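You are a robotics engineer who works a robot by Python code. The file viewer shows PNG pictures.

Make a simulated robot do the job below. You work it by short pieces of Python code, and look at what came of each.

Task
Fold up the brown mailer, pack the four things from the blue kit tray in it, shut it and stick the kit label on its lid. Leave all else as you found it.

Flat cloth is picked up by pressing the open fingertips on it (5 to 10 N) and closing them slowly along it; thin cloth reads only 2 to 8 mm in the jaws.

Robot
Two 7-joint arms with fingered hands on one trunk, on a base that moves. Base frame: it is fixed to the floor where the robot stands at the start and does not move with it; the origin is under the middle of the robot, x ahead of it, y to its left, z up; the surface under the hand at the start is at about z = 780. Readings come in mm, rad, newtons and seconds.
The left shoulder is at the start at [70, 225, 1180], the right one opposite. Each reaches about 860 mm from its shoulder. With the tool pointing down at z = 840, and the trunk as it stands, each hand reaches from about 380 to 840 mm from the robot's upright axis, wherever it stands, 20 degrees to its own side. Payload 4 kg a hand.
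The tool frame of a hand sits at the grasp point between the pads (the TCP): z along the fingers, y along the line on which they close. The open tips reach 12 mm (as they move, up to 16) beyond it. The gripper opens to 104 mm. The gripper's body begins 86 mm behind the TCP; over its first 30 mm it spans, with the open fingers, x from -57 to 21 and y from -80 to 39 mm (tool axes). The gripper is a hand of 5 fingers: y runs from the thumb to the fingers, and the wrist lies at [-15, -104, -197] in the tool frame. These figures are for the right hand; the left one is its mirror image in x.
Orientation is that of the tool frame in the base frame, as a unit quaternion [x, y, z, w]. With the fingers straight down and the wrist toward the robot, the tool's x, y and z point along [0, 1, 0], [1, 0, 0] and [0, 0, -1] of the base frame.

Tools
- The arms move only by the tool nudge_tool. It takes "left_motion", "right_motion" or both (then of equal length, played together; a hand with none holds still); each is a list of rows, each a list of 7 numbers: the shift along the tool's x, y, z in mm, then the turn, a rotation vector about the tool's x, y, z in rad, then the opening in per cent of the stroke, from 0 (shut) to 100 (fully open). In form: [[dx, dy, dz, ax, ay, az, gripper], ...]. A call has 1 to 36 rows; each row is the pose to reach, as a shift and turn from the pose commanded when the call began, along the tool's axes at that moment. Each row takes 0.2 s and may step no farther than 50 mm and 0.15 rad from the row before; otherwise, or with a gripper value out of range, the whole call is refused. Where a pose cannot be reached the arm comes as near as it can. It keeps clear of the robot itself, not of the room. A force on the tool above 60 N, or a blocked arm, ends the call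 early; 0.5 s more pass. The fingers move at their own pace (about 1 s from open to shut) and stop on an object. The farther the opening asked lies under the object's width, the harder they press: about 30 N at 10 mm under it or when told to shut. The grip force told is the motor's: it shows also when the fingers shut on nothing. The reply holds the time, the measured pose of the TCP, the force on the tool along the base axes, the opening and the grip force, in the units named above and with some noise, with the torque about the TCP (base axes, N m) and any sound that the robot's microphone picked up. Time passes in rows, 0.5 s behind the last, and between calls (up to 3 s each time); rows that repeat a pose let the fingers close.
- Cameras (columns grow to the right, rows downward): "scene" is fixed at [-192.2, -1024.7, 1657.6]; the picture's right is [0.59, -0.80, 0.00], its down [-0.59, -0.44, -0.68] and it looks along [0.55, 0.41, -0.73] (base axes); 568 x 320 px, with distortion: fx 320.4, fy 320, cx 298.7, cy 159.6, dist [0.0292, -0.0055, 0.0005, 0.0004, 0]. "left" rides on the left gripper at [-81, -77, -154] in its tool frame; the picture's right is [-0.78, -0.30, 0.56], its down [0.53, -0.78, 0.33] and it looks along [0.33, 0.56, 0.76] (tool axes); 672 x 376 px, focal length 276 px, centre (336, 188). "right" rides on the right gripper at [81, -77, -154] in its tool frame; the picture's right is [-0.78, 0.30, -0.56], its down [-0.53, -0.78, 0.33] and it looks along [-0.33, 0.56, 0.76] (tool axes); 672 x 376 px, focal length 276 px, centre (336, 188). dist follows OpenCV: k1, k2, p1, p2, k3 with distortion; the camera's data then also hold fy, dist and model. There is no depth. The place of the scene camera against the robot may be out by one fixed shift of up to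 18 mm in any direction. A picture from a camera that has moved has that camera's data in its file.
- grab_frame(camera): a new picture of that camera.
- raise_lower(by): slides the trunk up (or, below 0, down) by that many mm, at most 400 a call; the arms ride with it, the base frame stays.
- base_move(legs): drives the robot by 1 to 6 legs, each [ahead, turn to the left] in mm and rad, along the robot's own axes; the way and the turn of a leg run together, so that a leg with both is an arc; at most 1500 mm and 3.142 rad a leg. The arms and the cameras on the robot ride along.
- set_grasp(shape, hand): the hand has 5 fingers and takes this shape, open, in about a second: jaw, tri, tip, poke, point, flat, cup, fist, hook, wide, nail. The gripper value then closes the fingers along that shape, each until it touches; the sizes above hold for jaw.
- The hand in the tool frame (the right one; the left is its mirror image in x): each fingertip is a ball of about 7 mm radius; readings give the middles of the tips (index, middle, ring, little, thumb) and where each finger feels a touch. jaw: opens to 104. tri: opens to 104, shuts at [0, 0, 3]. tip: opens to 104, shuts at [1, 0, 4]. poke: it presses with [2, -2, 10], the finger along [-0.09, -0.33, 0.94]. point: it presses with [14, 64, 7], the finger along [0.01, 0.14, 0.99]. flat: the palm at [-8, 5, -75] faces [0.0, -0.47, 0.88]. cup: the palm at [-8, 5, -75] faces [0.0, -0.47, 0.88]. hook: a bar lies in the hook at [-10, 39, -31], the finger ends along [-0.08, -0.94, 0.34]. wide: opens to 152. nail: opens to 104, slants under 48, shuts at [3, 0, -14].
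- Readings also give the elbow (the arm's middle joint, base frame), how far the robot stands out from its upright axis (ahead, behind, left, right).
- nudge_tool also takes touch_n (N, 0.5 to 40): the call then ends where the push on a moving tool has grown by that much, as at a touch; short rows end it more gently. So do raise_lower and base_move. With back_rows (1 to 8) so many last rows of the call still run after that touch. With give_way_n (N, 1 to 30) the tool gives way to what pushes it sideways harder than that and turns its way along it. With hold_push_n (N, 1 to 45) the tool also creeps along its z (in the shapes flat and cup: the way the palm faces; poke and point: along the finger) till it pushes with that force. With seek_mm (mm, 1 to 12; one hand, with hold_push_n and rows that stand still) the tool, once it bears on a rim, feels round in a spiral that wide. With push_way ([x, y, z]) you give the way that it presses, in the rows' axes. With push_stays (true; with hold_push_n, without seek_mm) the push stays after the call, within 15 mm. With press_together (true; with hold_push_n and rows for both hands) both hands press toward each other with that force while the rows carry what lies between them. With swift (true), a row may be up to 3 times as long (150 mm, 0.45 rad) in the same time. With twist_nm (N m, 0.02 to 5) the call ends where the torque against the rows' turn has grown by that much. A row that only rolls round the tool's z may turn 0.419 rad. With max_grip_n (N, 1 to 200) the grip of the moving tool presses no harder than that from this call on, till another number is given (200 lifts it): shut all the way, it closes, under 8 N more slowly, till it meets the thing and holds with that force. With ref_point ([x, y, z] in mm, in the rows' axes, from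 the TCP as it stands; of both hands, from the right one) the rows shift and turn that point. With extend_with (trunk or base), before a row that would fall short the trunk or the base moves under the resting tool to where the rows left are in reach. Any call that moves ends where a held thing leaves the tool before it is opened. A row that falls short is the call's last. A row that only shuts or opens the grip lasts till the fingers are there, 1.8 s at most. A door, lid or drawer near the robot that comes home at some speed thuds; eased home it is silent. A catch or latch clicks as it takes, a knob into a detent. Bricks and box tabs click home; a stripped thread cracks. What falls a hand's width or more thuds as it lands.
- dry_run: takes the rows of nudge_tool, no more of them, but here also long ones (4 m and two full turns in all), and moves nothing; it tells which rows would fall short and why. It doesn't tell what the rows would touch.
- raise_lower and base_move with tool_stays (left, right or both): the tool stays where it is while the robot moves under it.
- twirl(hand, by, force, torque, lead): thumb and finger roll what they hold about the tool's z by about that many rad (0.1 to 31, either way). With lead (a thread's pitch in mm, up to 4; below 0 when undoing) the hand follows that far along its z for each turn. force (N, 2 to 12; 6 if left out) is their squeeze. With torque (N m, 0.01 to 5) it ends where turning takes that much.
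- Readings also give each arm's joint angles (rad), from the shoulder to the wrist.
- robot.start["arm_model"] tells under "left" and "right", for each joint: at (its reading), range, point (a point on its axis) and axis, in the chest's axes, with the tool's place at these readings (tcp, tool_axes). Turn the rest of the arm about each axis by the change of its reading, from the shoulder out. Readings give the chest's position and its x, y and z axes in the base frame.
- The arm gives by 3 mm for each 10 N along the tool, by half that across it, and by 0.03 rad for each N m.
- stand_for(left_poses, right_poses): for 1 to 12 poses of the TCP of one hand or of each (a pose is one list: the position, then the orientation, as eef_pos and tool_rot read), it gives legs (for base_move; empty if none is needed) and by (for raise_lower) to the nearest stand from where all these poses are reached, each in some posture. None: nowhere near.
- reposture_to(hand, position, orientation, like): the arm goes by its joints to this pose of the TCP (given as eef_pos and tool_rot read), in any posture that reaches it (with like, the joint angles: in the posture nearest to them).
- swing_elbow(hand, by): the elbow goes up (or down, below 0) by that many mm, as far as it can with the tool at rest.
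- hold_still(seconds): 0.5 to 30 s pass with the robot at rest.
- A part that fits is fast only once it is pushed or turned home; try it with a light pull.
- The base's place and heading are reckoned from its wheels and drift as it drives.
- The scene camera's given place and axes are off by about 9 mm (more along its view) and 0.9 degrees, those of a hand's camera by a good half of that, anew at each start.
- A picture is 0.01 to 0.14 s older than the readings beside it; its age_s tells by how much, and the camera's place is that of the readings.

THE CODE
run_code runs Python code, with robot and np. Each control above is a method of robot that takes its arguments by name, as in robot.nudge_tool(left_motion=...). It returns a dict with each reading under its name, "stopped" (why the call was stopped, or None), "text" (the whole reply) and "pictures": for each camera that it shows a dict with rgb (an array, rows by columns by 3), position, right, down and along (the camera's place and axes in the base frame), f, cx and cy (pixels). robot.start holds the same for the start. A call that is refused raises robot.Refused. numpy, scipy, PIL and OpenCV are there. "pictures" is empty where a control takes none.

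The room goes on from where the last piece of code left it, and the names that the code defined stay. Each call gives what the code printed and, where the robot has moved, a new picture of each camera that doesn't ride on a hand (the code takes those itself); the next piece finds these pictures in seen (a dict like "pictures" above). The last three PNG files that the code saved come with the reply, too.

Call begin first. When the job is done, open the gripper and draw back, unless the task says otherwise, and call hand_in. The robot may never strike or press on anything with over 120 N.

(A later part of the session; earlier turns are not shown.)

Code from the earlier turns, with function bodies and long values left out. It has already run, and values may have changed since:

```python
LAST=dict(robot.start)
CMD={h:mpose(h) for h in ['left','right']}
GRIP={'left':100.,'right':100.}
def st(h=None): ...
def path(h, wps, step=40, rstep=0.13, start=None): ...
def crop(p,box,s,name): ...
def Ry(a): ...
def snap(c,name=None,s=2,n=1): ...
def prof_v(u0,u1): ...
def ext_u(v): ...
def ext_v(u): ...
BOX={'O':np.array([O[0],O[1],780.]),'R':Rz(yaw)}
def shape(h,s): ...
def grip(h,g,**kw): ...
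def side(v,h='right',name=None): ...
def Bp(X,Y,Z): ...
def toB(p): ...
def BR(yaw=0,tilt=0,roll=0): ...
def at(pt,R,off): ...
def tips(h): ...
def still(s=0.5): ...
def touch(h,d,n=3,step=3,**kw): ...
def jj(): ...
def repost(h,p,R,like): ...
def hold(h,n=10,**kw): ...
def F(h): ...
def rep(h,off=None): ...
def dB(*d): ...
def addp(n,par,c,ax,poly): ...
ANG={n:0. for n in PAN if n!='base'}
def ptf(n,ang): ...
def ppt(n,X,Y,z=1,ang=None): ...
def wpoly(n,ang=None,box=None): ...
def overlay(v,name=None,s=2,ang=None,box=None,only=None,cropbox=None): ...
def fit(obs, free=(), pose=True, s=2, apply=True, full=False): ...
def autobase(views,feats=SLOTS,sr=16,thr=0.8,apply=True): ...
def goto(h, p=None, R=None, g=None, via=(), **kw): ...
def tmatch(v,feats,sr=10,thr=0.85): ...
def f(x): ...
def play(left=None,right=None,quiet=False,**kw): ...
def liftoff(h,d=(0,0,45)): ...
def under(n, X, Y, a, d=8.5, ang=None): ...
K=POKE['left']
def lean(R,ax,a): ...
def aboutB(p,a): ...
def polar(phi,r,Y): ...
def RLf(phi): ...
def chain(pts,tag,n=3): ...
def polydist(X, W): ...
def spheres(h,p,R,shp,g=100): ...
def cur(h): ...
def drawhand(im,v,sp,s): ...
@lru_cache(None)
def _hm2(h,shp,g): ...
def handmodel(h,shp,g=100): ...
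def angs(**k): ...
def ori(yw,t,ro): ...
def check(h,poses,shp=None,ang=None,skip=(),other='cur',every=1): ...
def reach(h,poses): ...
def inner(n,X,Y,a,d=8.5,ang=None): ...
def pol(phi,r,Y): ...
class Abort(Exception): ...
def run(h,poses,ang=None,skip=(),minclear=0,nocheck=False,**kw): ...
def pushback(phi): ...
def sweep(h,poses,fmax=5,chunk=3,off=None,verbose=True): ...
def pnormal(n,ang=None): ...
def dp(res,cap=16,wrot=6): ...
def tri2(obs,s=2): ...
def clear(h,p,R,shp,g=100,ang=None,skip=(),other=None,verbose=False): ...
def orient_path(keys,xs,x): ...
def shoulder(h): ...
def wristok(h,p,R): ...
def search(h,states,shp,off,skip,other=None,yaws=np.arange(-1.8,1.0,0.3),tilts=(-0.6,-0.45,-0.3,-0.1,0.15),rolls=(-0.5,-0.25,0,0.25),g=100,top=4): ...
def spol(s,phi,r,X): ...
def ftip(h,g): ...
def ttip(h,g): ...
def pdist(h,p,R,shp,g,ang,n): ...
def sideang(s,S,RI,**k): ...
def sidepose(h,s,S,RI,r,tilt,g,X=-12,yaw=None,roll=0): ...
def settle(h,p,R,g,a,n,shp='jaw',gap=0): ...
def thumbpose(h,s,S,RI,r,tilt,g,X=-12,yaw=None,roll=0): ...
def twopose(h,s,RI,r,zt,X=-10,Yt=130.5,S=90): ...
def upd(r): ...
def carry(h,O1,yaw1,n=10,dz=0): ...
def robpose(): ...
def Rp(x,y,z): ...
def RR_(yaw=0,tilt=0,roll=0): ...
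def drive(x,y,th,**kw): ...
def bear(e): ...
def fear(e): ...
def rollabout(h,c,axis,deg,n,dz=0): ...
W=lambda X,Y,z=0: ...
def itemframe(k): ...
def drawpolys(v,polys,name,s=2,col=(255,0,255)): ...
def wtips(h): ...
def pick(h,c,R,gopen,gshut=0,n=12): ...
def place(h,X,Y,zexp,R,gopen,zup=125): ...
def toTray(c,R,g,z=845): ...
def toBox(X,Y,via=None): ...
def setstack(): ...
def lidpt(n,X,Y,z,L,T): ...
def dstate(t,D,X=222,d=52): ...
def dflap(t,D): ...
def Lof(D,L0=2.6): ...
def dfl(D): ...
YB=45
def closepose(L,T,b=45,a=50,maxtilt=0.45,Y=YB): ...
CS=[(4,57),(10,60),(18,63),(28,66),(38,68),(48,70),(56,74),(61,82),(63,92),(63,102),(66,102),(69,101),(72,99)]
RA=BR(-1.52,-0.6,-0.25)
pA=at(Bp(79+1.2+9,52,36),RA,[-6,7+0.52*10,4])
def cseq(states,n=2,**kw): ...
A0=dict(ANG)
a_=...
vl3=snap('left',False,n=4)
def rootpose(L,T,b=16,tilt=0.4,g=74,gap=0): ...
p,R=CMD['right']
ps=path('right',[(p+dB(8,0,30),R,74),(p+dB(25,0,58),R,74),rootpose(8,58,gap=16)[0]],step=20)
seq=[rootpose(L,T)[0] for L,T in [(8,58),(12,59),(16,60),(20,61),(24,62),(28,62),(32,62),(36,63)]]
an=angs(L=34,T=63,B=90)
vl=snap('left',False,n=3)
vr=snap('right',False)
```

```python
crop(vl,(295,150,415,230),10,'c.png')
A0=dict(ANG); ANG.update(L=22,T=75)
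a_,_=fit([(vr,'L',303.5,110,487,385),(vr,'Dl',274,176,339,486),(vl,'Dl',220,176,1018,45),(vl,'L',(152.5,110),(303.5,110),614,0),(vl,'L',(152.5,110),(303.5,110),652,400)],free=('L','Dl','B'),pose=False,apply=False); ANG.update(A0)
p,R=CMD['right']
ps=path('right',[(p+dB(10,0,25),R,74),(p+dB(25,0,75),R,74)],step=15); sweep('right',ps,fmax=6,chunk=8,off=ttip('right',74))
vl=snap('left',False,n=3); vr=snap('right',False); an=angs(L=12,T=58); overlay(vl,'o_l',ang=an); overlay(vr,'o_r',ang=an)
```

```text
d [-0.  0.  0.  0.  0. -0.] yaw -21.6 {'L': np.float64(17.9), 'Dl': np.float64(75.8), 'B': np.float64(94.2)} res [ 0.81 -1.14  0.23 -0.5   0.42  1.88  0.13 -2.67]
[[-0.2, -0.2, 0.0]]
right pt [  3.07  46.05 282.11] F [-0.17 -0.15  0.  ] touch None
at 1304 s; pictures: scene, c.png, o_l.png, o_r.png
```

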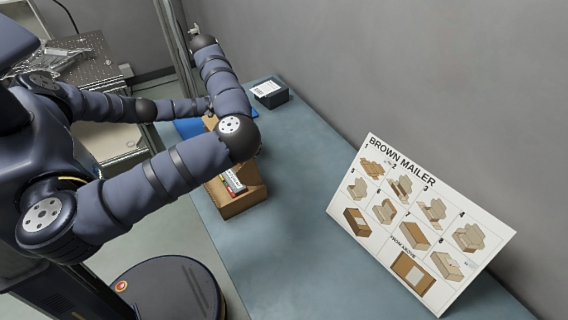

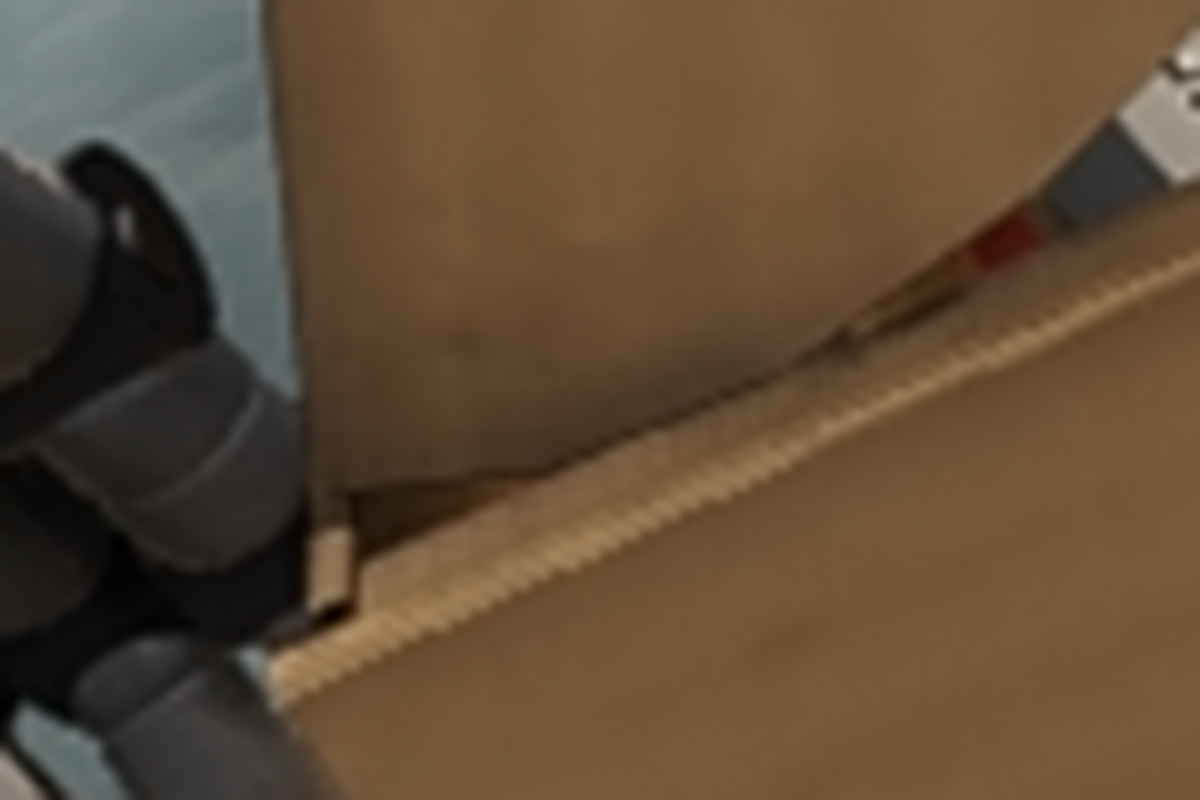

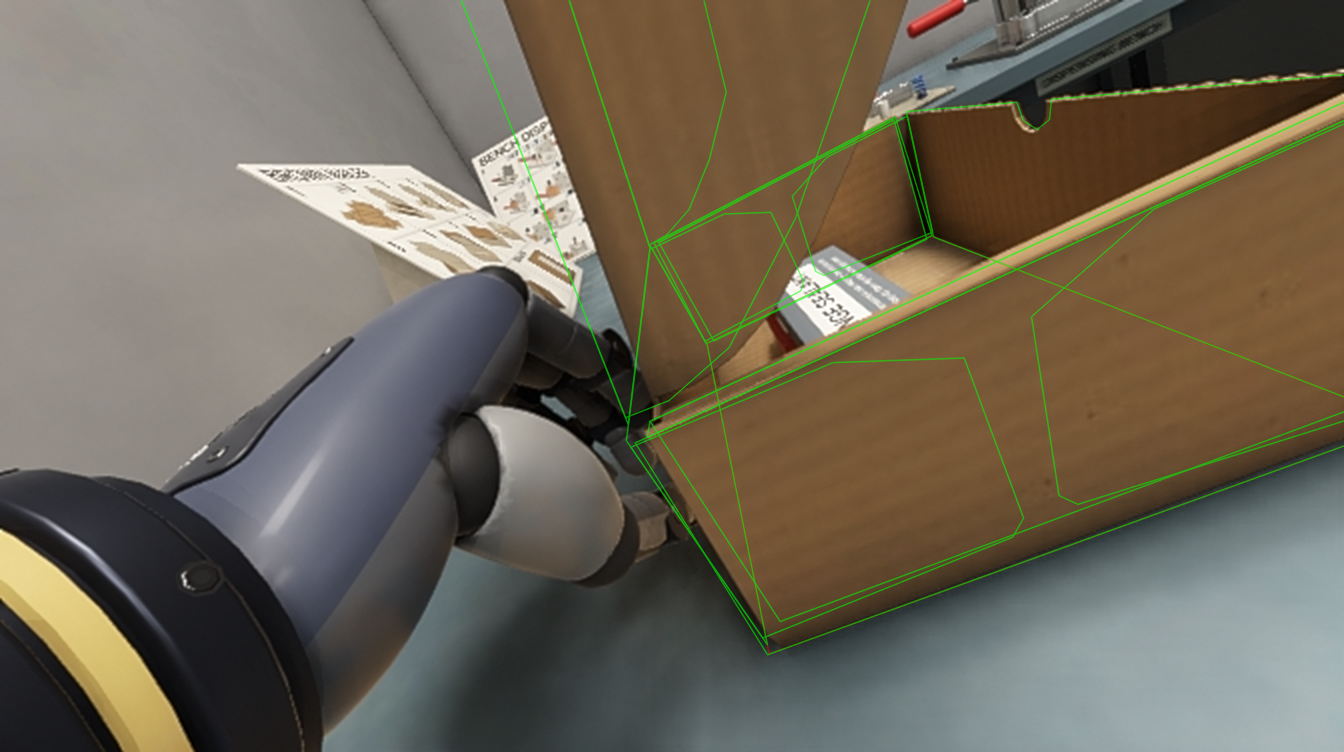

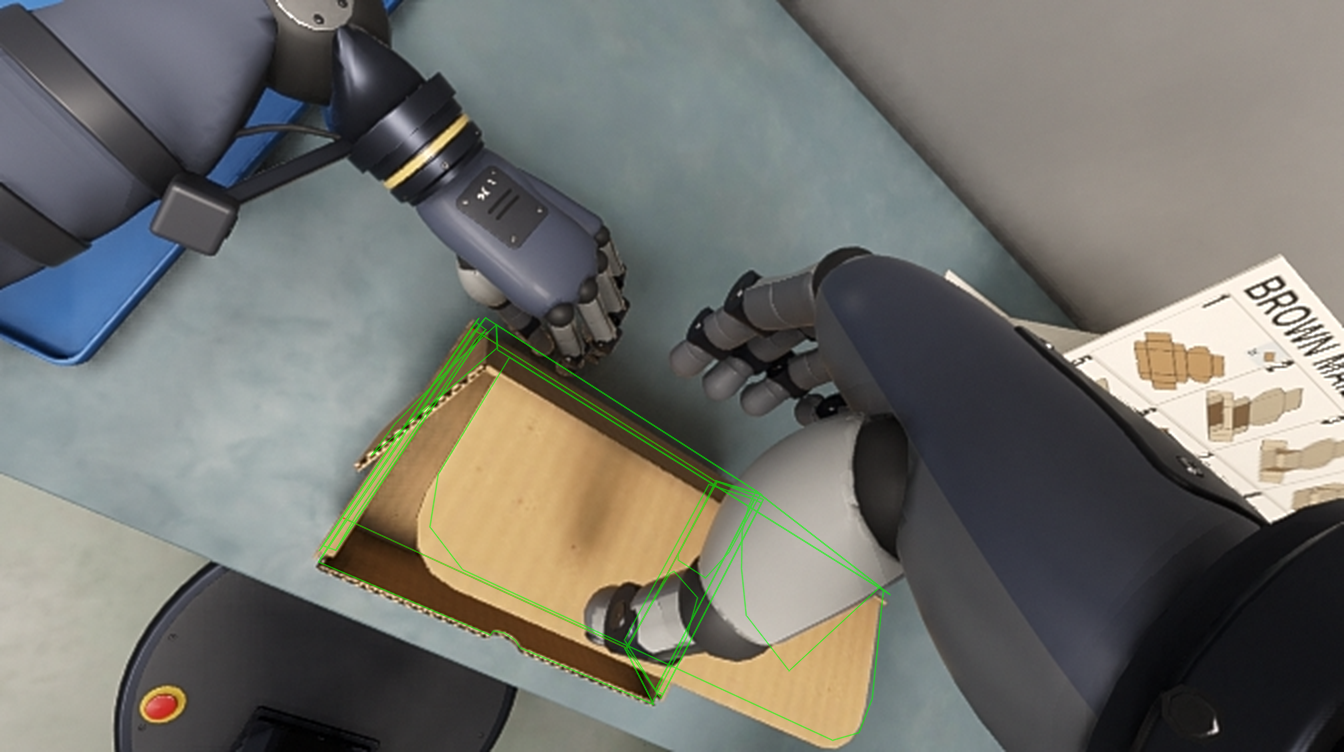

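```python
ANG.update(L=14,T=57)
fit([(vl,'base',77.5,120.5,776,651),(vl,'Sl',78,195.5,647,434),(vl,'F',-153,-117.5,908,112),(vr,'F',-153,117.5,320,565),(vr,'F',-153,-117.5,656,703),(vr,'L',303.5,110,487,366),(vr,'L',303.5,-110,884,600),(vr,'Dl',274,176,357,467),(vl,'L',(152.5,110),(303.5,110),506,0),(vl,'L',(152.5,110),(303.5,110),650,400)],free=('L','Dl','B')); setstack()
run('left',path('left',[(pA+dB(18,0,0),RA,10),(pA+dB(22,110,15),RA,10),(Bp(20,250,150),BR(-1.4,-0.9),10)],step=30),minclear=0)
shape('left','poke')
RP=BR(-1.4,-0.95,0)
def flappush(L,D=99,X=243,d=46): an=angs(L=L,Dl=D); return (at(under('Dl',X,110+d,D,ang=an),RP,K),RP,100),an
for L in (14,24,34,44):
    (p,R,_),an=flappush(L); (pr,Rr_,g),_=rootpose(L,62); an['T']=62
    print(L,toB(p+R@K).round(),round(wristok('left',p,R)),clear('left',p,R,'poke',100,ang=an,other=spheres('right',pr,Rr_,'jaw',g),skip=[('tip','Dl'),('outer','Dl')],verbose=True)[:4])
```

```text
d [-1.6  -0.4   1.13 -0.    0.   -0.  ] yaw -21.0 {'L': np.float64(8.3), 'Dl': np.float64(74.2), 'B': np.float64(91.3)} res [ 0.97 -0.49 -0.7   1.65 -1.73 -0.41 -0.71  1.2  -0.34  0.97 -0.01  0.21  1.15  1.53 -0.27  0.31  1.05 -0.27]
14 [  7. 111. 151.] 182 [('L', 16, 'ring'), ('T', 24, 'mid'), ('Dl', 24, 'index'), ('other', 63, 'mid/ttip')]
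24 [ -5. 111. 138.] 179 [('L', 13, 'mid'), ('Dl', 24, 'index'), ('T', 24, 'mid'), ('Il', 53, 'tip')]
34 [-15. 111. 123.] 179 [('L', 8, 'mid'), ('Dl', 23, 'index'), ('T', 26, 'mid'), ('Il', 38, 'tip')]
44 [-21. 111. 106.] 183 [('L', 6, 'mid'), ('Rl', 22, 'tip'), ('Il', 22, 'tip'), ('Dl', 23, 'index')]
at 1309 s; pictures: scene
```

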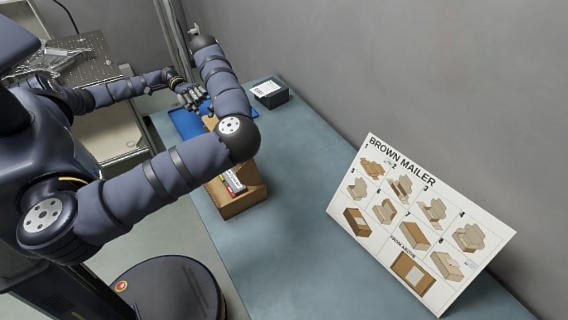

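```python
ps=path('right',[rootpose(9,57,gap=14,b=13)[0]],step=20)+[rootpose(L,T,b=13)[0] for L,T in [(9,57),(11,58),(13,59)]]; sweep('right',ps,fmax=4,chunk=8,off=ttip('right',74))
(p,R,_),an=flappush(13)
app=path('left',[(p+dB(-3,60,0),R,100),(p+dB(-2,26,0),R,100)],step=30); print(check('left',app,ang=angs(L=13))); run('left',app,ang=angs(L=13),minclear=2)
sweep('left',path('left',[(p,R,100)],step=6),fmax=3,chunk=5,off=K); print(tips('left')[0]); st()
an=angs(L=13,Dl=92,T=59); vl=snap('left',False); vr=snap('right',False); overlay(vl,'o_l',ang=an); overlay(vr,'o_r',ang=an)
```

```text
[[0.3, 0.5, 1.1]]
right pt [ 28.1   45.56 234.7 ] F [0.3  0.53 1.11] touch [None, None, None, None, [1.0, -47.7, 10.1]]
(4, 4, ('Dl', 4, 'tip'))
[[-0.5, 1.2, -0.0]]
left pt [  5.21 111.18 152.68] F [-0.48  1.21 -0.01] touch [[-5.9, 2.1, 10.7], None, None, None, None]
[  4.61 111.75 152.79]
left p [ 267.4 -312.7  935. ] err [-2.64  0.98  0.58] rerr 0.008 F [-0.2, 0.9, -0.4] op 0.0 gf 0.1
right p [ 303.7 -400.8  999.3] err [-0.13  0.55  0.29] rerr 0.004 F [1.0, 0.0, 2.2] op 73.7 gf 0.0
at 1315 s; pictures: scene, o_l.png, o_r.png
```

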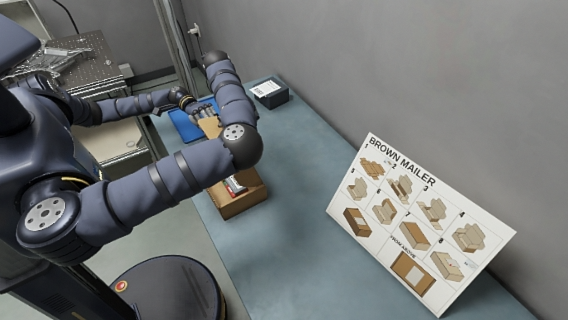

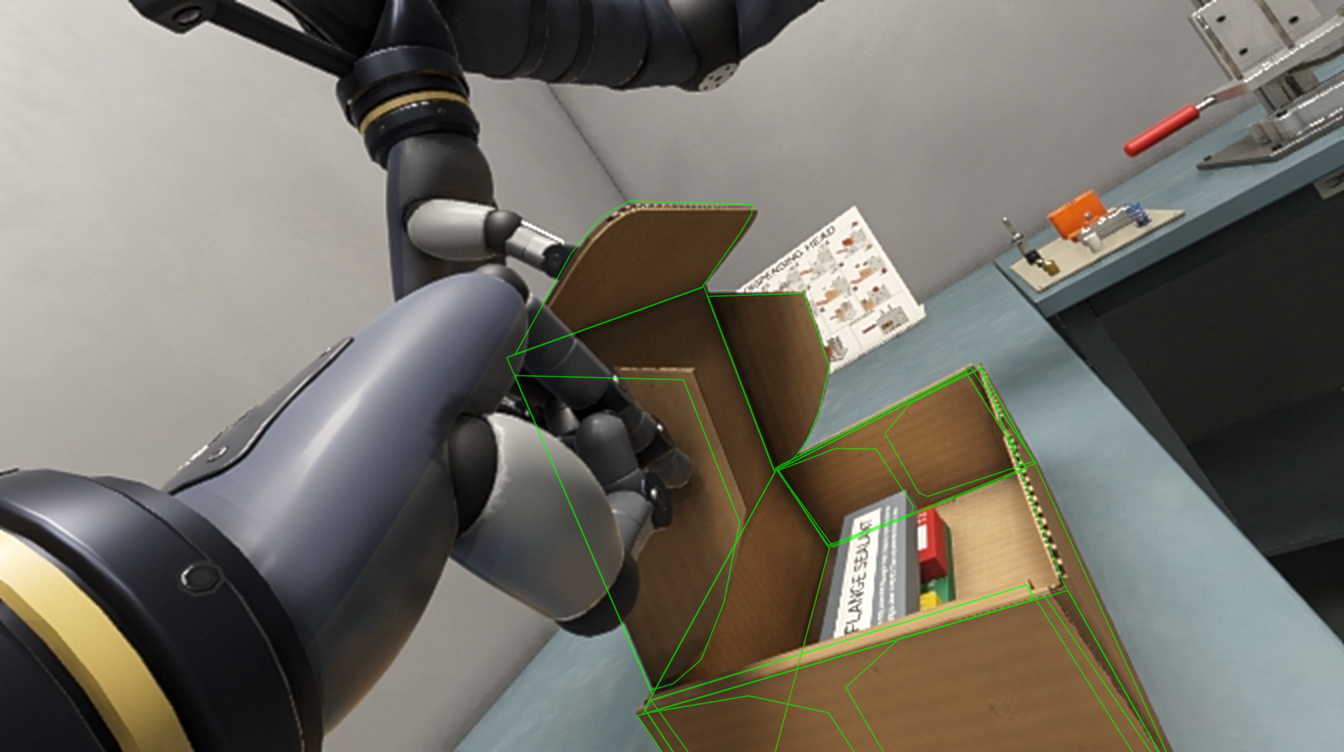

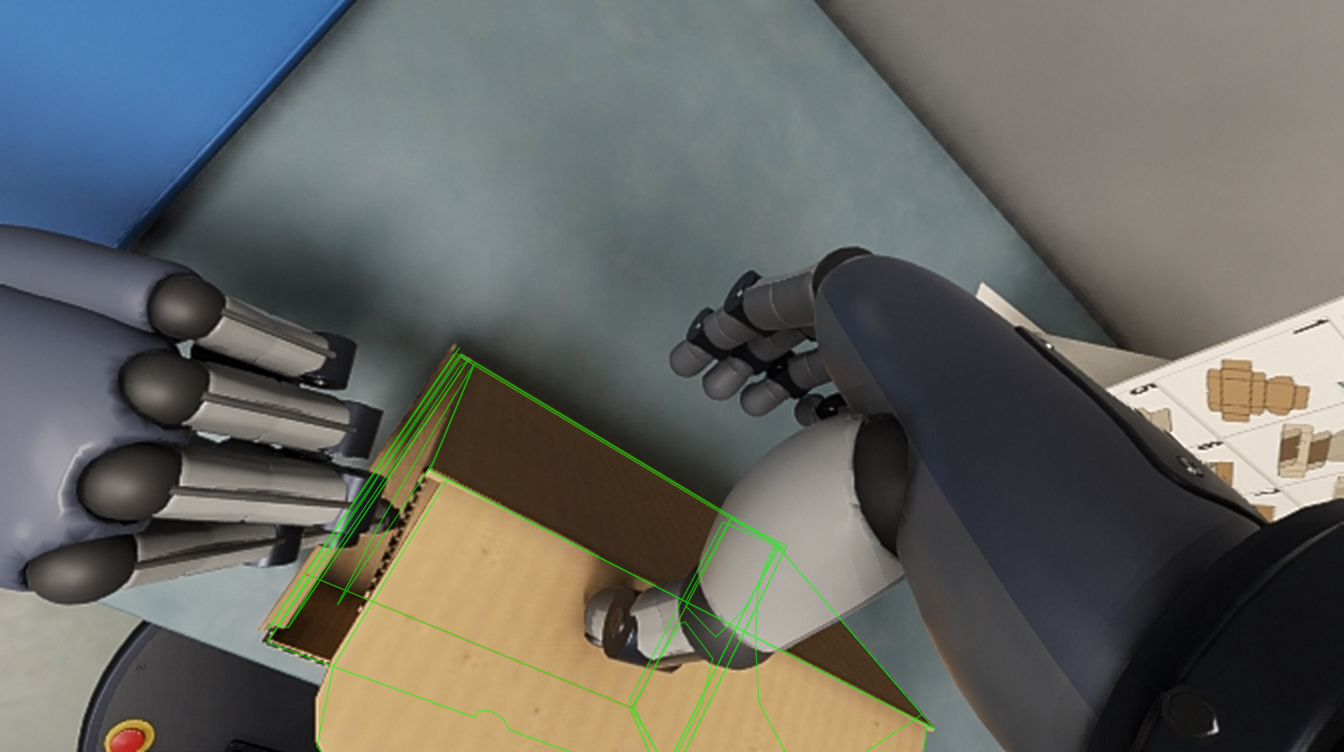

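```python
for chunk in ([(16,59),(19,60),(22,60)],[(25,61),(28,61),(31,62)],[(34,62),(38,62),(42,63)]):
    Lq=[flappush(L,D=97)[0] for L,T in chunk]; Rq=[rootpose(L,T,b=13)[0] for L,T in chunk]
    r=play(left=Lq+Lq[-1:]*2,right=Rq+Rq[-1:]*2); print(chunk[-1],F('left').round(1),F('right').round(1))
    if r['bad'] or np.linalg.norm(F('right'))>5.5 or np.linalg.norm(F('left'))>4: break
L_,T_=chunk[-1]; an=angs(L=L_,Dl=95,T=T_); vl=snap('left',False); vr=snap('right',False); overlay(vl,'o_l',ang=an); overlay(vr,'o_r',ang=an)
```

```text
(22, 60) [-0.1  1.2 -0.1] [0.9 0.4 2. ]
(31, 62) [-0.7  0.8 -0.4] [0.9 0.1 2.4]
(42, 63) [-0.   1.3  0.1] [0.1 0.3 1.8]
at 1319 s; pictures: scene, o_l.png, o_r.png
```

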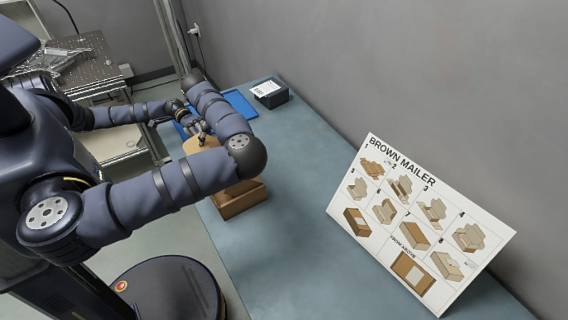

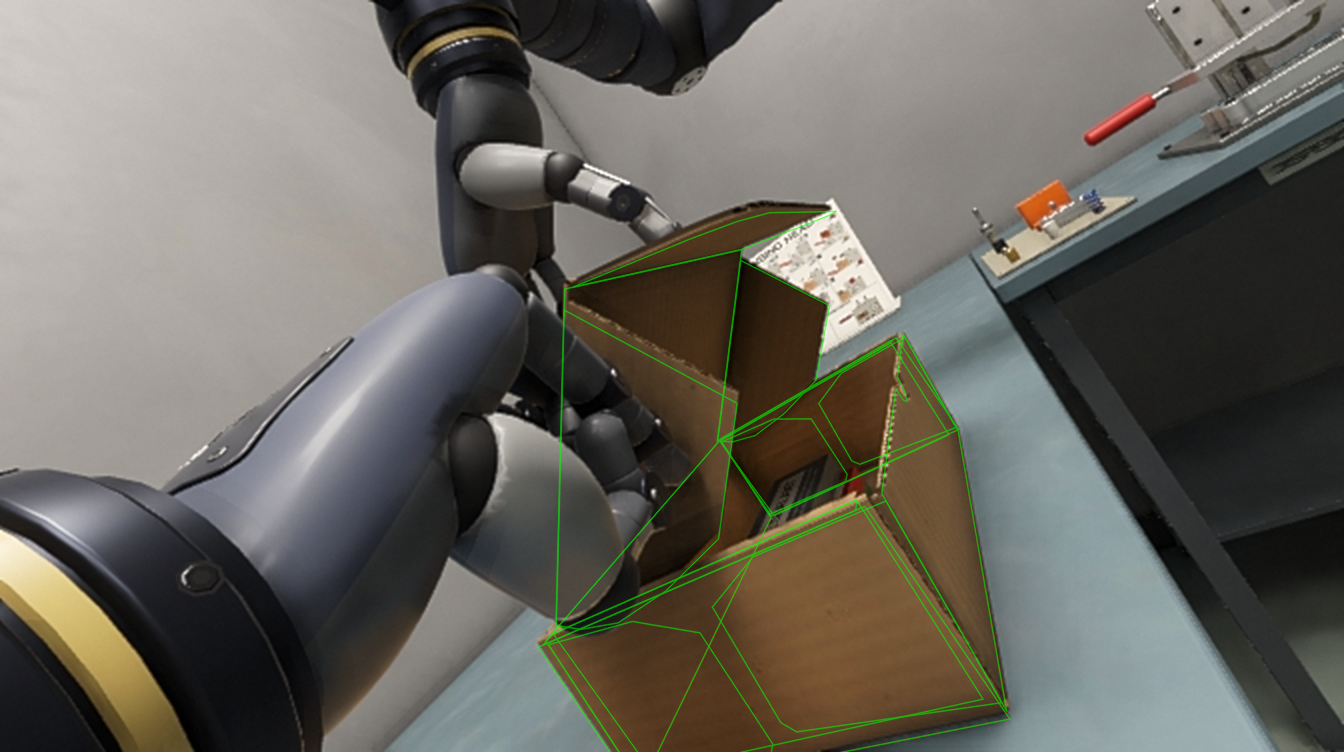

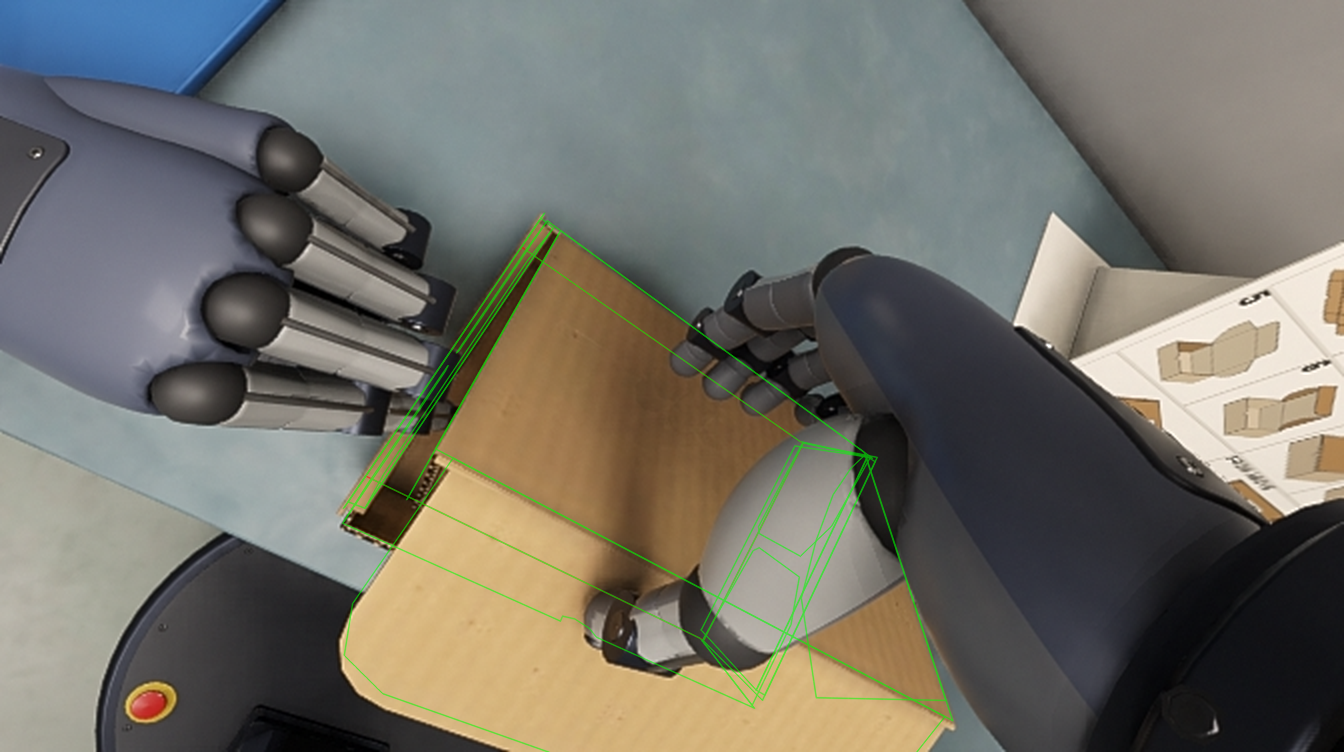

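```python
ANG.update(L=42,T=61,Dl=85)
p,R=CMD['left']; play(left=path('left',[(p+dB(0,30,0),R,100)],step=8)+path('left',[(p+dB(0,110,30),R,100)],step=30,start=(p+dB(0,30,0),R,100)))
shape('left','jaw'); still(); grip('left',50); grip('left',10); st('right')
vl=snap('left',False); vr=snap('right',False); overlay(vl,'o_l'); overlay(vr,'o_r')
```

```text
right p [ 236.5 -375.7  956.1] err [-0.85  0.14  0.91] rerr 0.004 F [-0.6, 0.8, 2.0] op 78.1 gf 0.1
at 1326 s; pictures: scene, o_l.png, o_r.png
```

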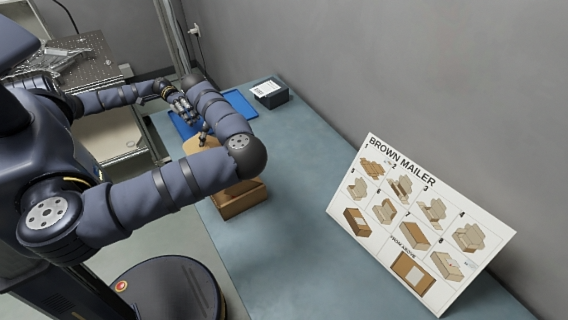

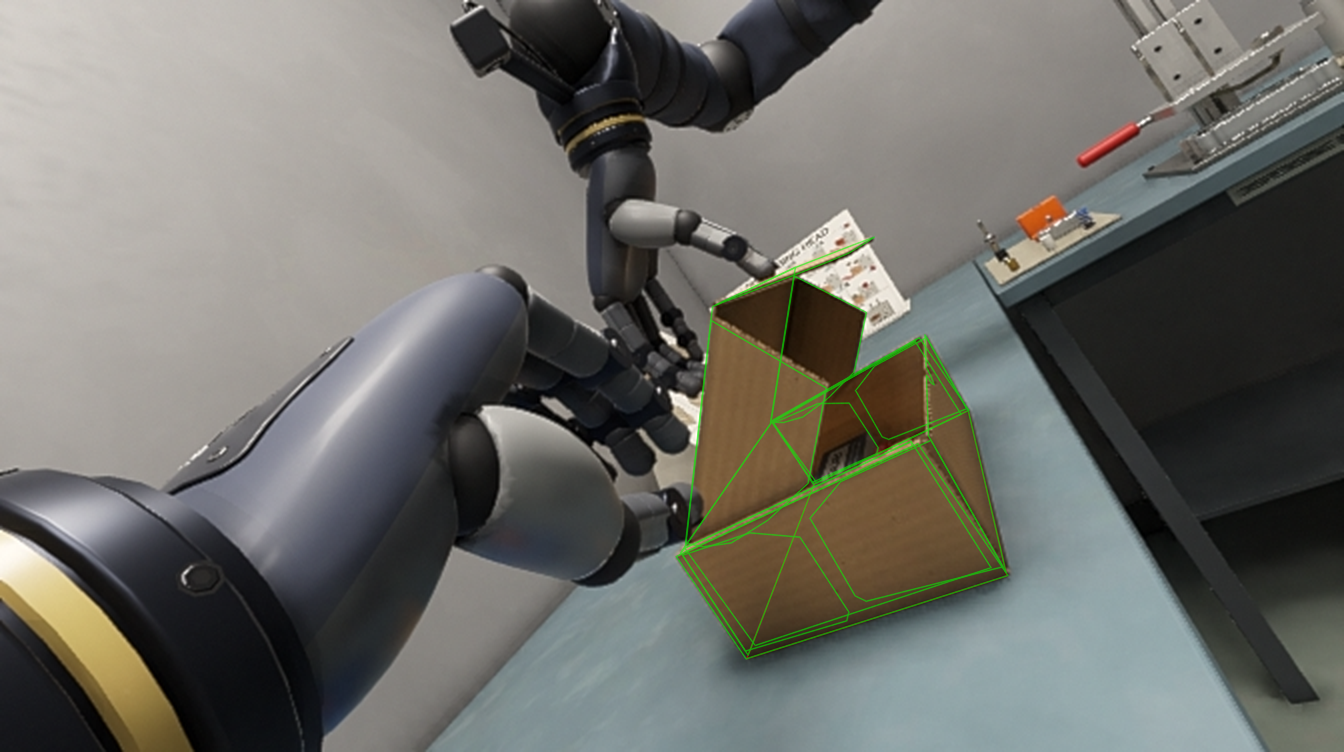

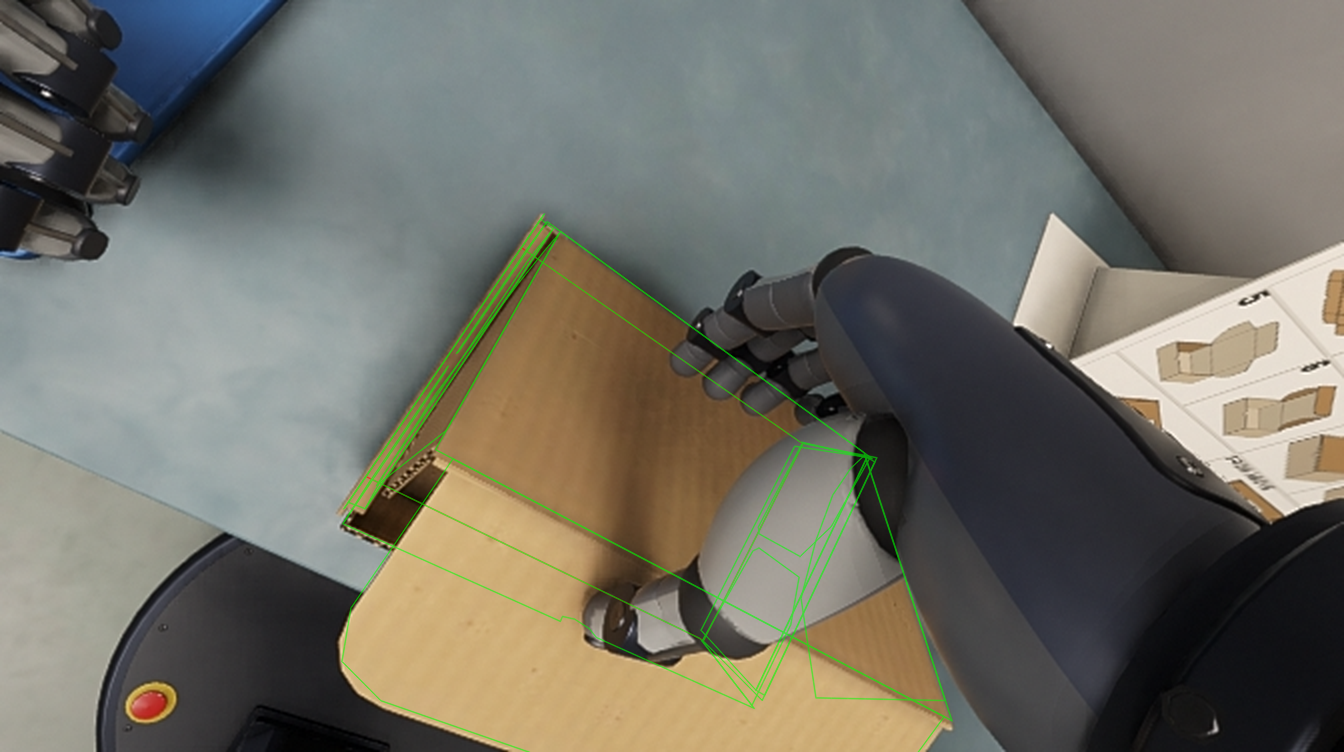

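```python
setstack()
RA=BR(-1.52,-0.6,-0.25); pA=at(Bp(88.0,50,36),RA,[-6,7+0.52*10,4])
L=path('left',[(Bp(70,250,110),RA,10),(pA+dB(22,110,15),RA,10),(pA+dB(16,0,0),RA,10),(pA+dB(3,0,0),RA,10)],step=30); print(check('left',L),min(wristok('left',q[0],q[1]) for q in L)); run('left',L,minclear=0); goto('left',pA,RA); st('left'); print(tips('left')[:2])
def cp2(psi,T,b,a,B=90,gap=0):
    an=angs(L=psi+90-B,T=T,B=B); th=ppt('T',303.5+b,YB,1-8.5,an); fg=ppt('L',303.5-a,YB,1-8.5-gap,an)
    d=(fg-th)[[0,2]]; D=np.linalg.norm(d); tilt=-np.arctan2(d[1],d[0]); g=(D-15)/1.04
    R=BR(0,tilt-1/D); return (at(Bp(*th),R,ttip('right',g)),R,g),an
C2=[(46,61,13,76,91,20),(50,62,13,76,91,11),(54,63,14,76,91,2),(55,66,24,75,90.5,0),(56,70,35,74,90,0),(57,76,44,73,89.5,0),(59,84,46,72,89,0),(61,93,46,72,88.5,0),(62,101,46,72,88,0),(65,101,46,72,88,0),(68,100,44,72,88,0),(71,98,41,72,88,0)]
oth=cur('left'); print(toB(CMD['right'][0]),GRIP['right'])
for s_ in C2:
    (p,R,g),an=cp2(*s_); print(s_,toB(p).round(),round(g),round(np.arcsin(-(BOX['R'].T@R)[2,1]),2),'tip',ppt('T',374,0,1,an)[[0,2]].round(),round(wristok('right',p,R)),clear('right',p,R,'jaw',g,ang=an,other=oth,verbose=True)[:3])
```

```text
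(6, 12, ('B', 6, 'tip')) 12.74136976632792
left p [ 327.9 -393.6  813.2] err [-2.27 -0.09  2.12] rerr 0.003 F [0.0, 0.3, 0.5] op 10.2 gf 0.0
[[ 85.75  49.61  38.68]
 [101.64  48.34  34.78]]
[  1.22  45.   175.19] 74
(46, 61, 13, 76, 91, 20) [ -1.  45. 170.] 78 0.38 tip [-100.  160.] 186 [('T', -1, 'ttip'), ('L', 6, 'ttip'), ('other', 41, 'fing/fing')]
(50, 62, 13, 76, 91, 11) [-10.  45. 161.] 76 0.39 tip [-105.  147.] 182 [('T', -1, 'ttip'), ('L', 6, 'ttip'), ('other', 44, 'fing/fing')]
(54, 63, 14, 76, 91, 2) [-18.  45. 150.] 74 0.41 tip [-109.  133.] 178 [('T', -1, 'ttip'), ('L', 2, 'tip'), ('other', 46, 'fing/fing')]
(55, 66, 24, 75, 90.5, 0) [-25.  45. 145.] 78 0.32 tip [-107.  126.] 158 [('T', -1, 'ttip'), ('L', 0, 'tip'), ('other', 51, 'fing/fing')]
(56, 70, 35, 74, 90, 0) [-30.  45. 140.] 83 0.19 tip [-105.  119.] 136 [('T', -1, 'ttip'), ('L', 0, 'tip'), ('Dl', 51, 'tip')]
(57, 76, 44, 73, 89.5, 0) [-34.  45. 133.] 86 0.08 tip [-100.  110.] 118 [('T', -1, 'ttip'), ('L', 0, 'tip'), ('F', 50, 'ttip')]
(59, 84, 46, 72, 89, 0) [-34.  45. 127.] 82 -0.03 tip [-93.  97.] 108 [('T', -1, 'ttip'), ('L', 0, 'tip'), ('F', 37, 'ttip')]
(61, 93, 46, 72, 88.5, 0) [-33.  45. 120.] 77 -0.12 tip [-84.  86.] 102 [('T', -1, 'ttip'), ('L', 0, 'tip'), ('F', 27, 'ttip')]
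(62, 101, 46, 72, 88, 0) [-30.  45. 116.] 73 -0.18 tip [-74.  79.] 100 [('T', -1, 'ttip'), ('L', 0, 'tip'), ('F', 22, 'ttip')]
(65, 101, 46, 72, 88, 0) [-32.  45. 111.] 73 -0.23 tip [-74.  71.] 98 [('T', -1, 'ttip'), ('L', 0, 'tip'), ('F', 14, 'ttip')]
(68, 100, 44, 72, 88, 0) [-34.  45. 106.] 72 -0.26 tip [-75.  64.] 98 [('T', -1, 'ttip'), ('L', 0, 'tip'), ('F', 8, 'ttip')]
(71, 98, 41, 72, 88, 0) [-36.  45. 102.] 72 -0.27 tip [-76.  56.] 98 [('T', -1, 'ttip'), ('L', 0, 'tip'), ('F', 3, 'ttip')]
at 1330 s; pictures: scene
```

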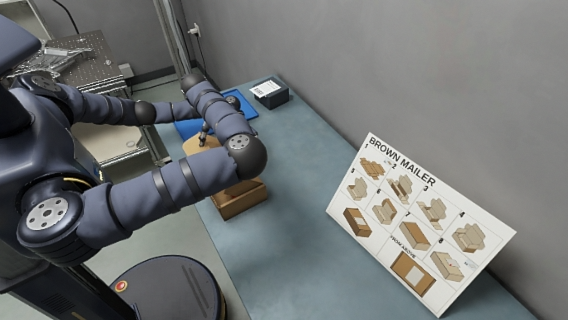

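```python
import inspect
still()
print(F('left'),F('right'),tips('right'))
v=snap('left',False,3); overlay(v,'l')
v=snap('right',False,3); overlay(v,'r')
v=snap('scene','scene')
```

```text
[-0.17  0.21  0.18] [-0.72 -0.18  2.04] [[ 41.75  50.49 154.9 ]
 [ 40.46  33.49 153.98]
 [ 43.27  17.48 157.09]
 [ 47.32   2.74 171.29]
 [-44.57  45.16 191.87]]
at 1330 s; pictures: scene, l.png, r.png, scene.png
```

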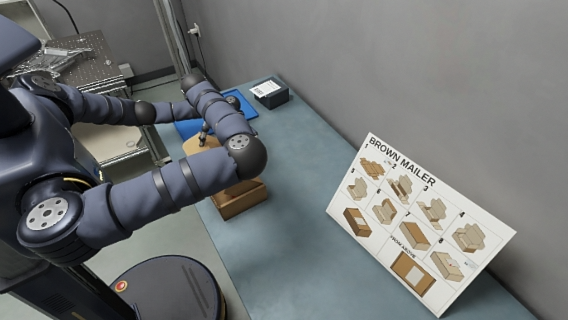

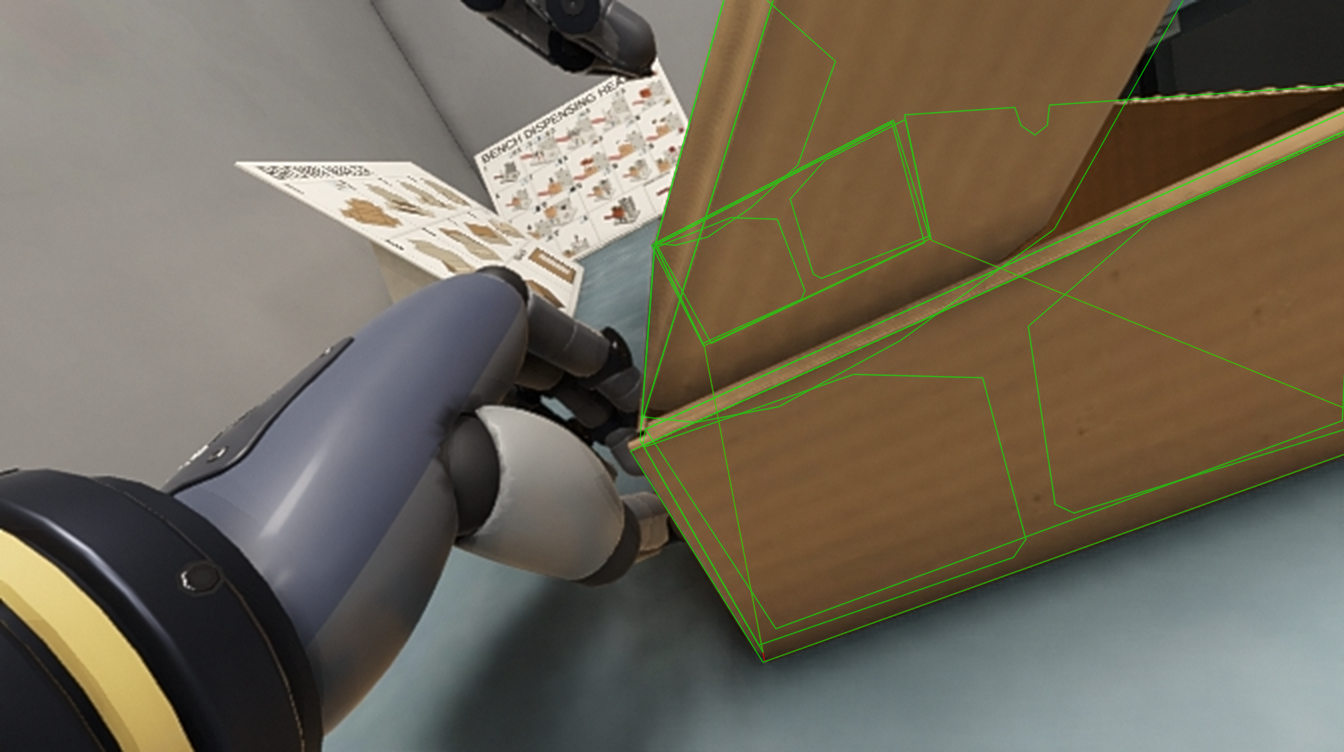

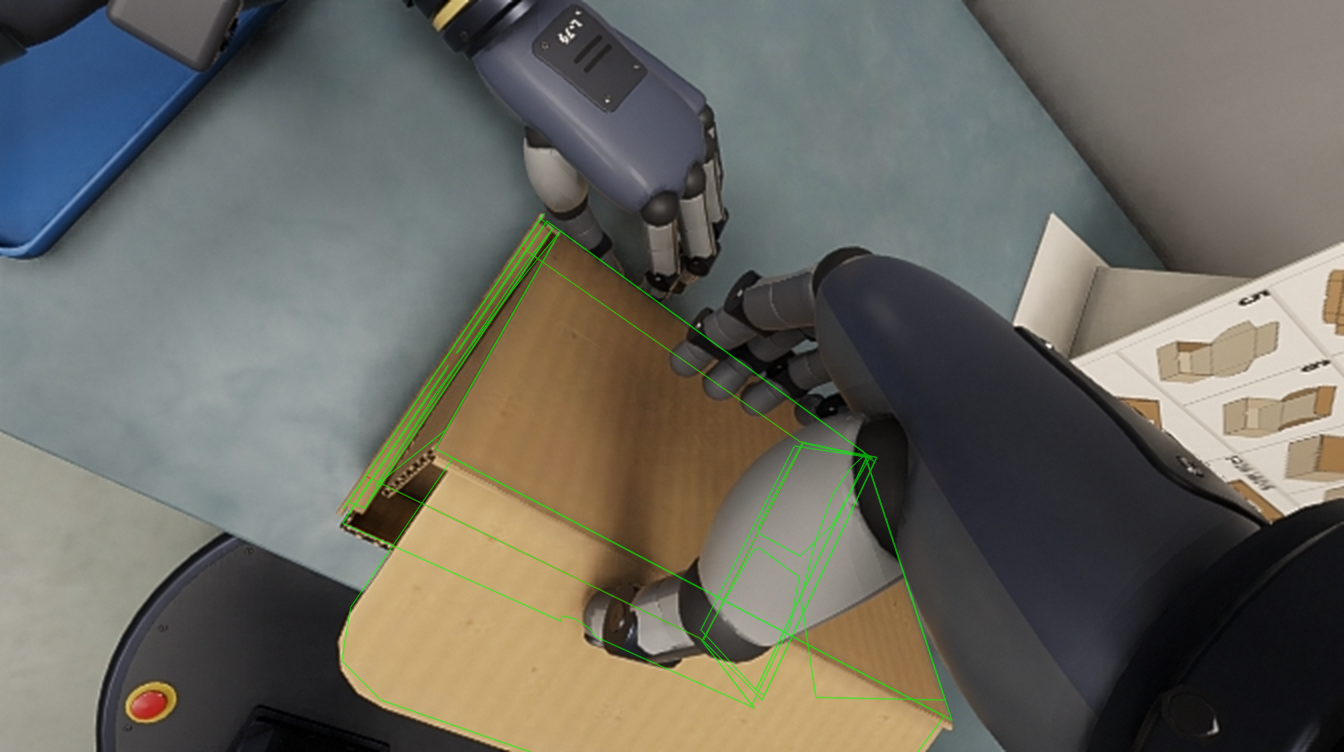

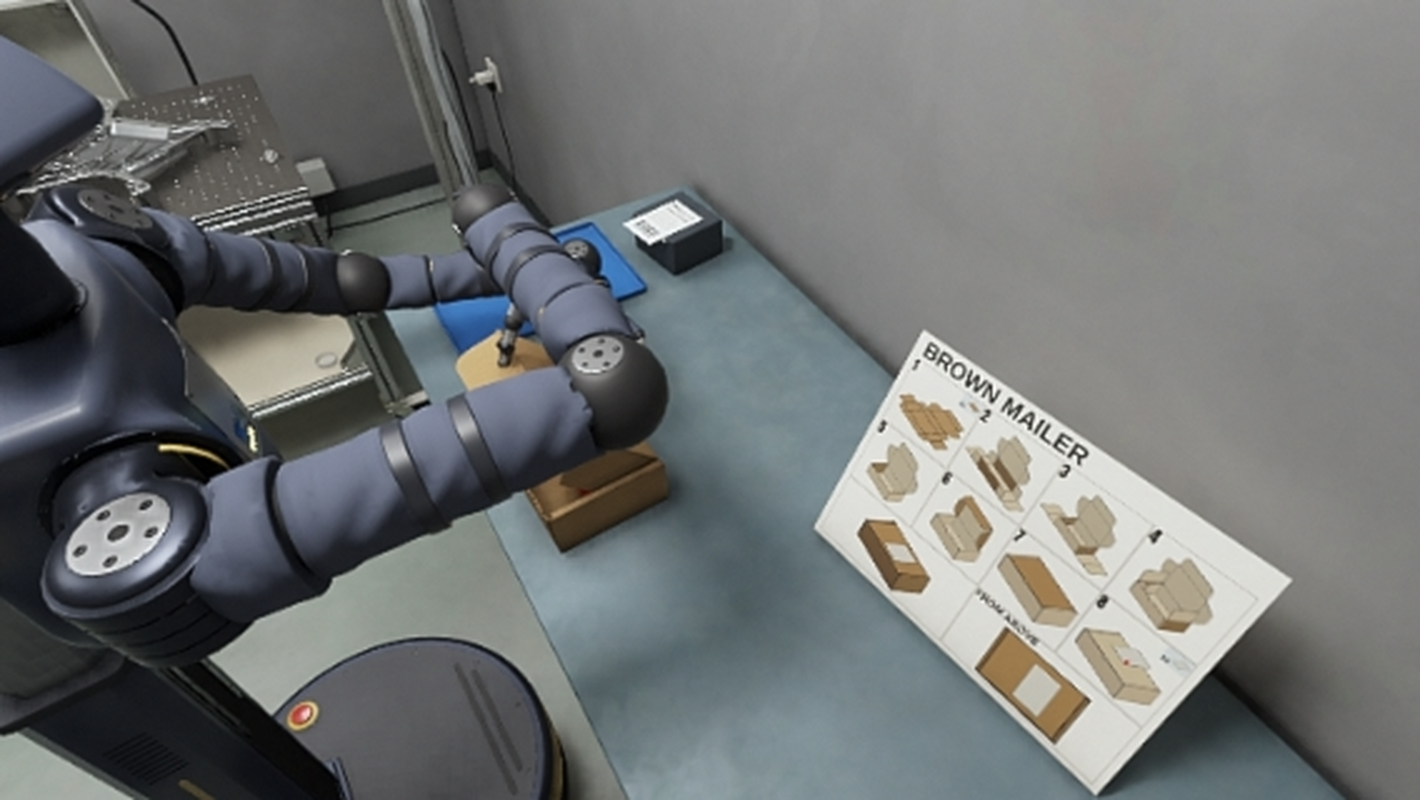

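```python
def step2(s,fmax=12,**kw):
    (p,R,g),an=cp2(*s)
    r=play(right=path('right',[(p,R,g)],step=5,rstep=0.05)+[(p,R,g)]*2,**kw)
    print(s,'g %.1f'%g,'open',LAST['right_gripper_opening'] if 'right_gripper_opening' in LAST else None,'FR',F('right'),'FL',F('left'),LAST.get('right_touch'),LAST.get('left_touch'))
    if r['bad'] or np.linalg.norm(F('right'))>fmax: raise Abort('force')
    ANG.update(L=an['L'],T=an['T'],B=an['B'])
    return an
print([k for k in LAST if k.startswith('right')])
for s in C2[:3]: step2(s)
print(tips('right'))
v=snap('left',False,3); overlay(v,'l')
v=snap('right',False,3); overlay(v,'r')
```

```text
['right_eef_pos', 'right_tool_rot', 'right_contact_force', 'right_torque', 'right_opening', 'right_gripper_force', 'right_shape', 'right_fingertips', 'right_joint angles', 'right_elbow', "right joints allow a turn about the tool's z of", 'right hand out of reach, approached as far as the arm can', 'right_still pressing with', 'right_mean force', 'right_touch']
(46, 61, 13, 76, 91, 20) g 78.5 open None FR [-0.43 -0.17  1.63] FL [-0.18  0.21  0.32] [None, None, None, None, [-0.6, -44.7, 7.8]] None
(50, 62, 13, 76, 91, 11) g 75.6 open None FR [-0.7  -0.45  2.21] FL [ 0.18 -0.17 -0.14] [None, None, None, None, [0.0, -42.8, 7.6]] None
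(54, 63, 14, 76, 91, 2) g 74.0 open None FR [0.5  0.03 2.12] FL [ 0.11 -0.26  0.37] [None, None, None, None, [-0.2, -42.1, 7.1]] None
[[ 21.67  52.44 127.86]
 [ 21.69  34.74 128.55]
 [ 23.58  18.73 131.6 ]
 [ 30.99   3.4  143.51]
 [-63.66  45.59 165.31]]
at 1333 s; pictures: scene, l.png, r.png
```

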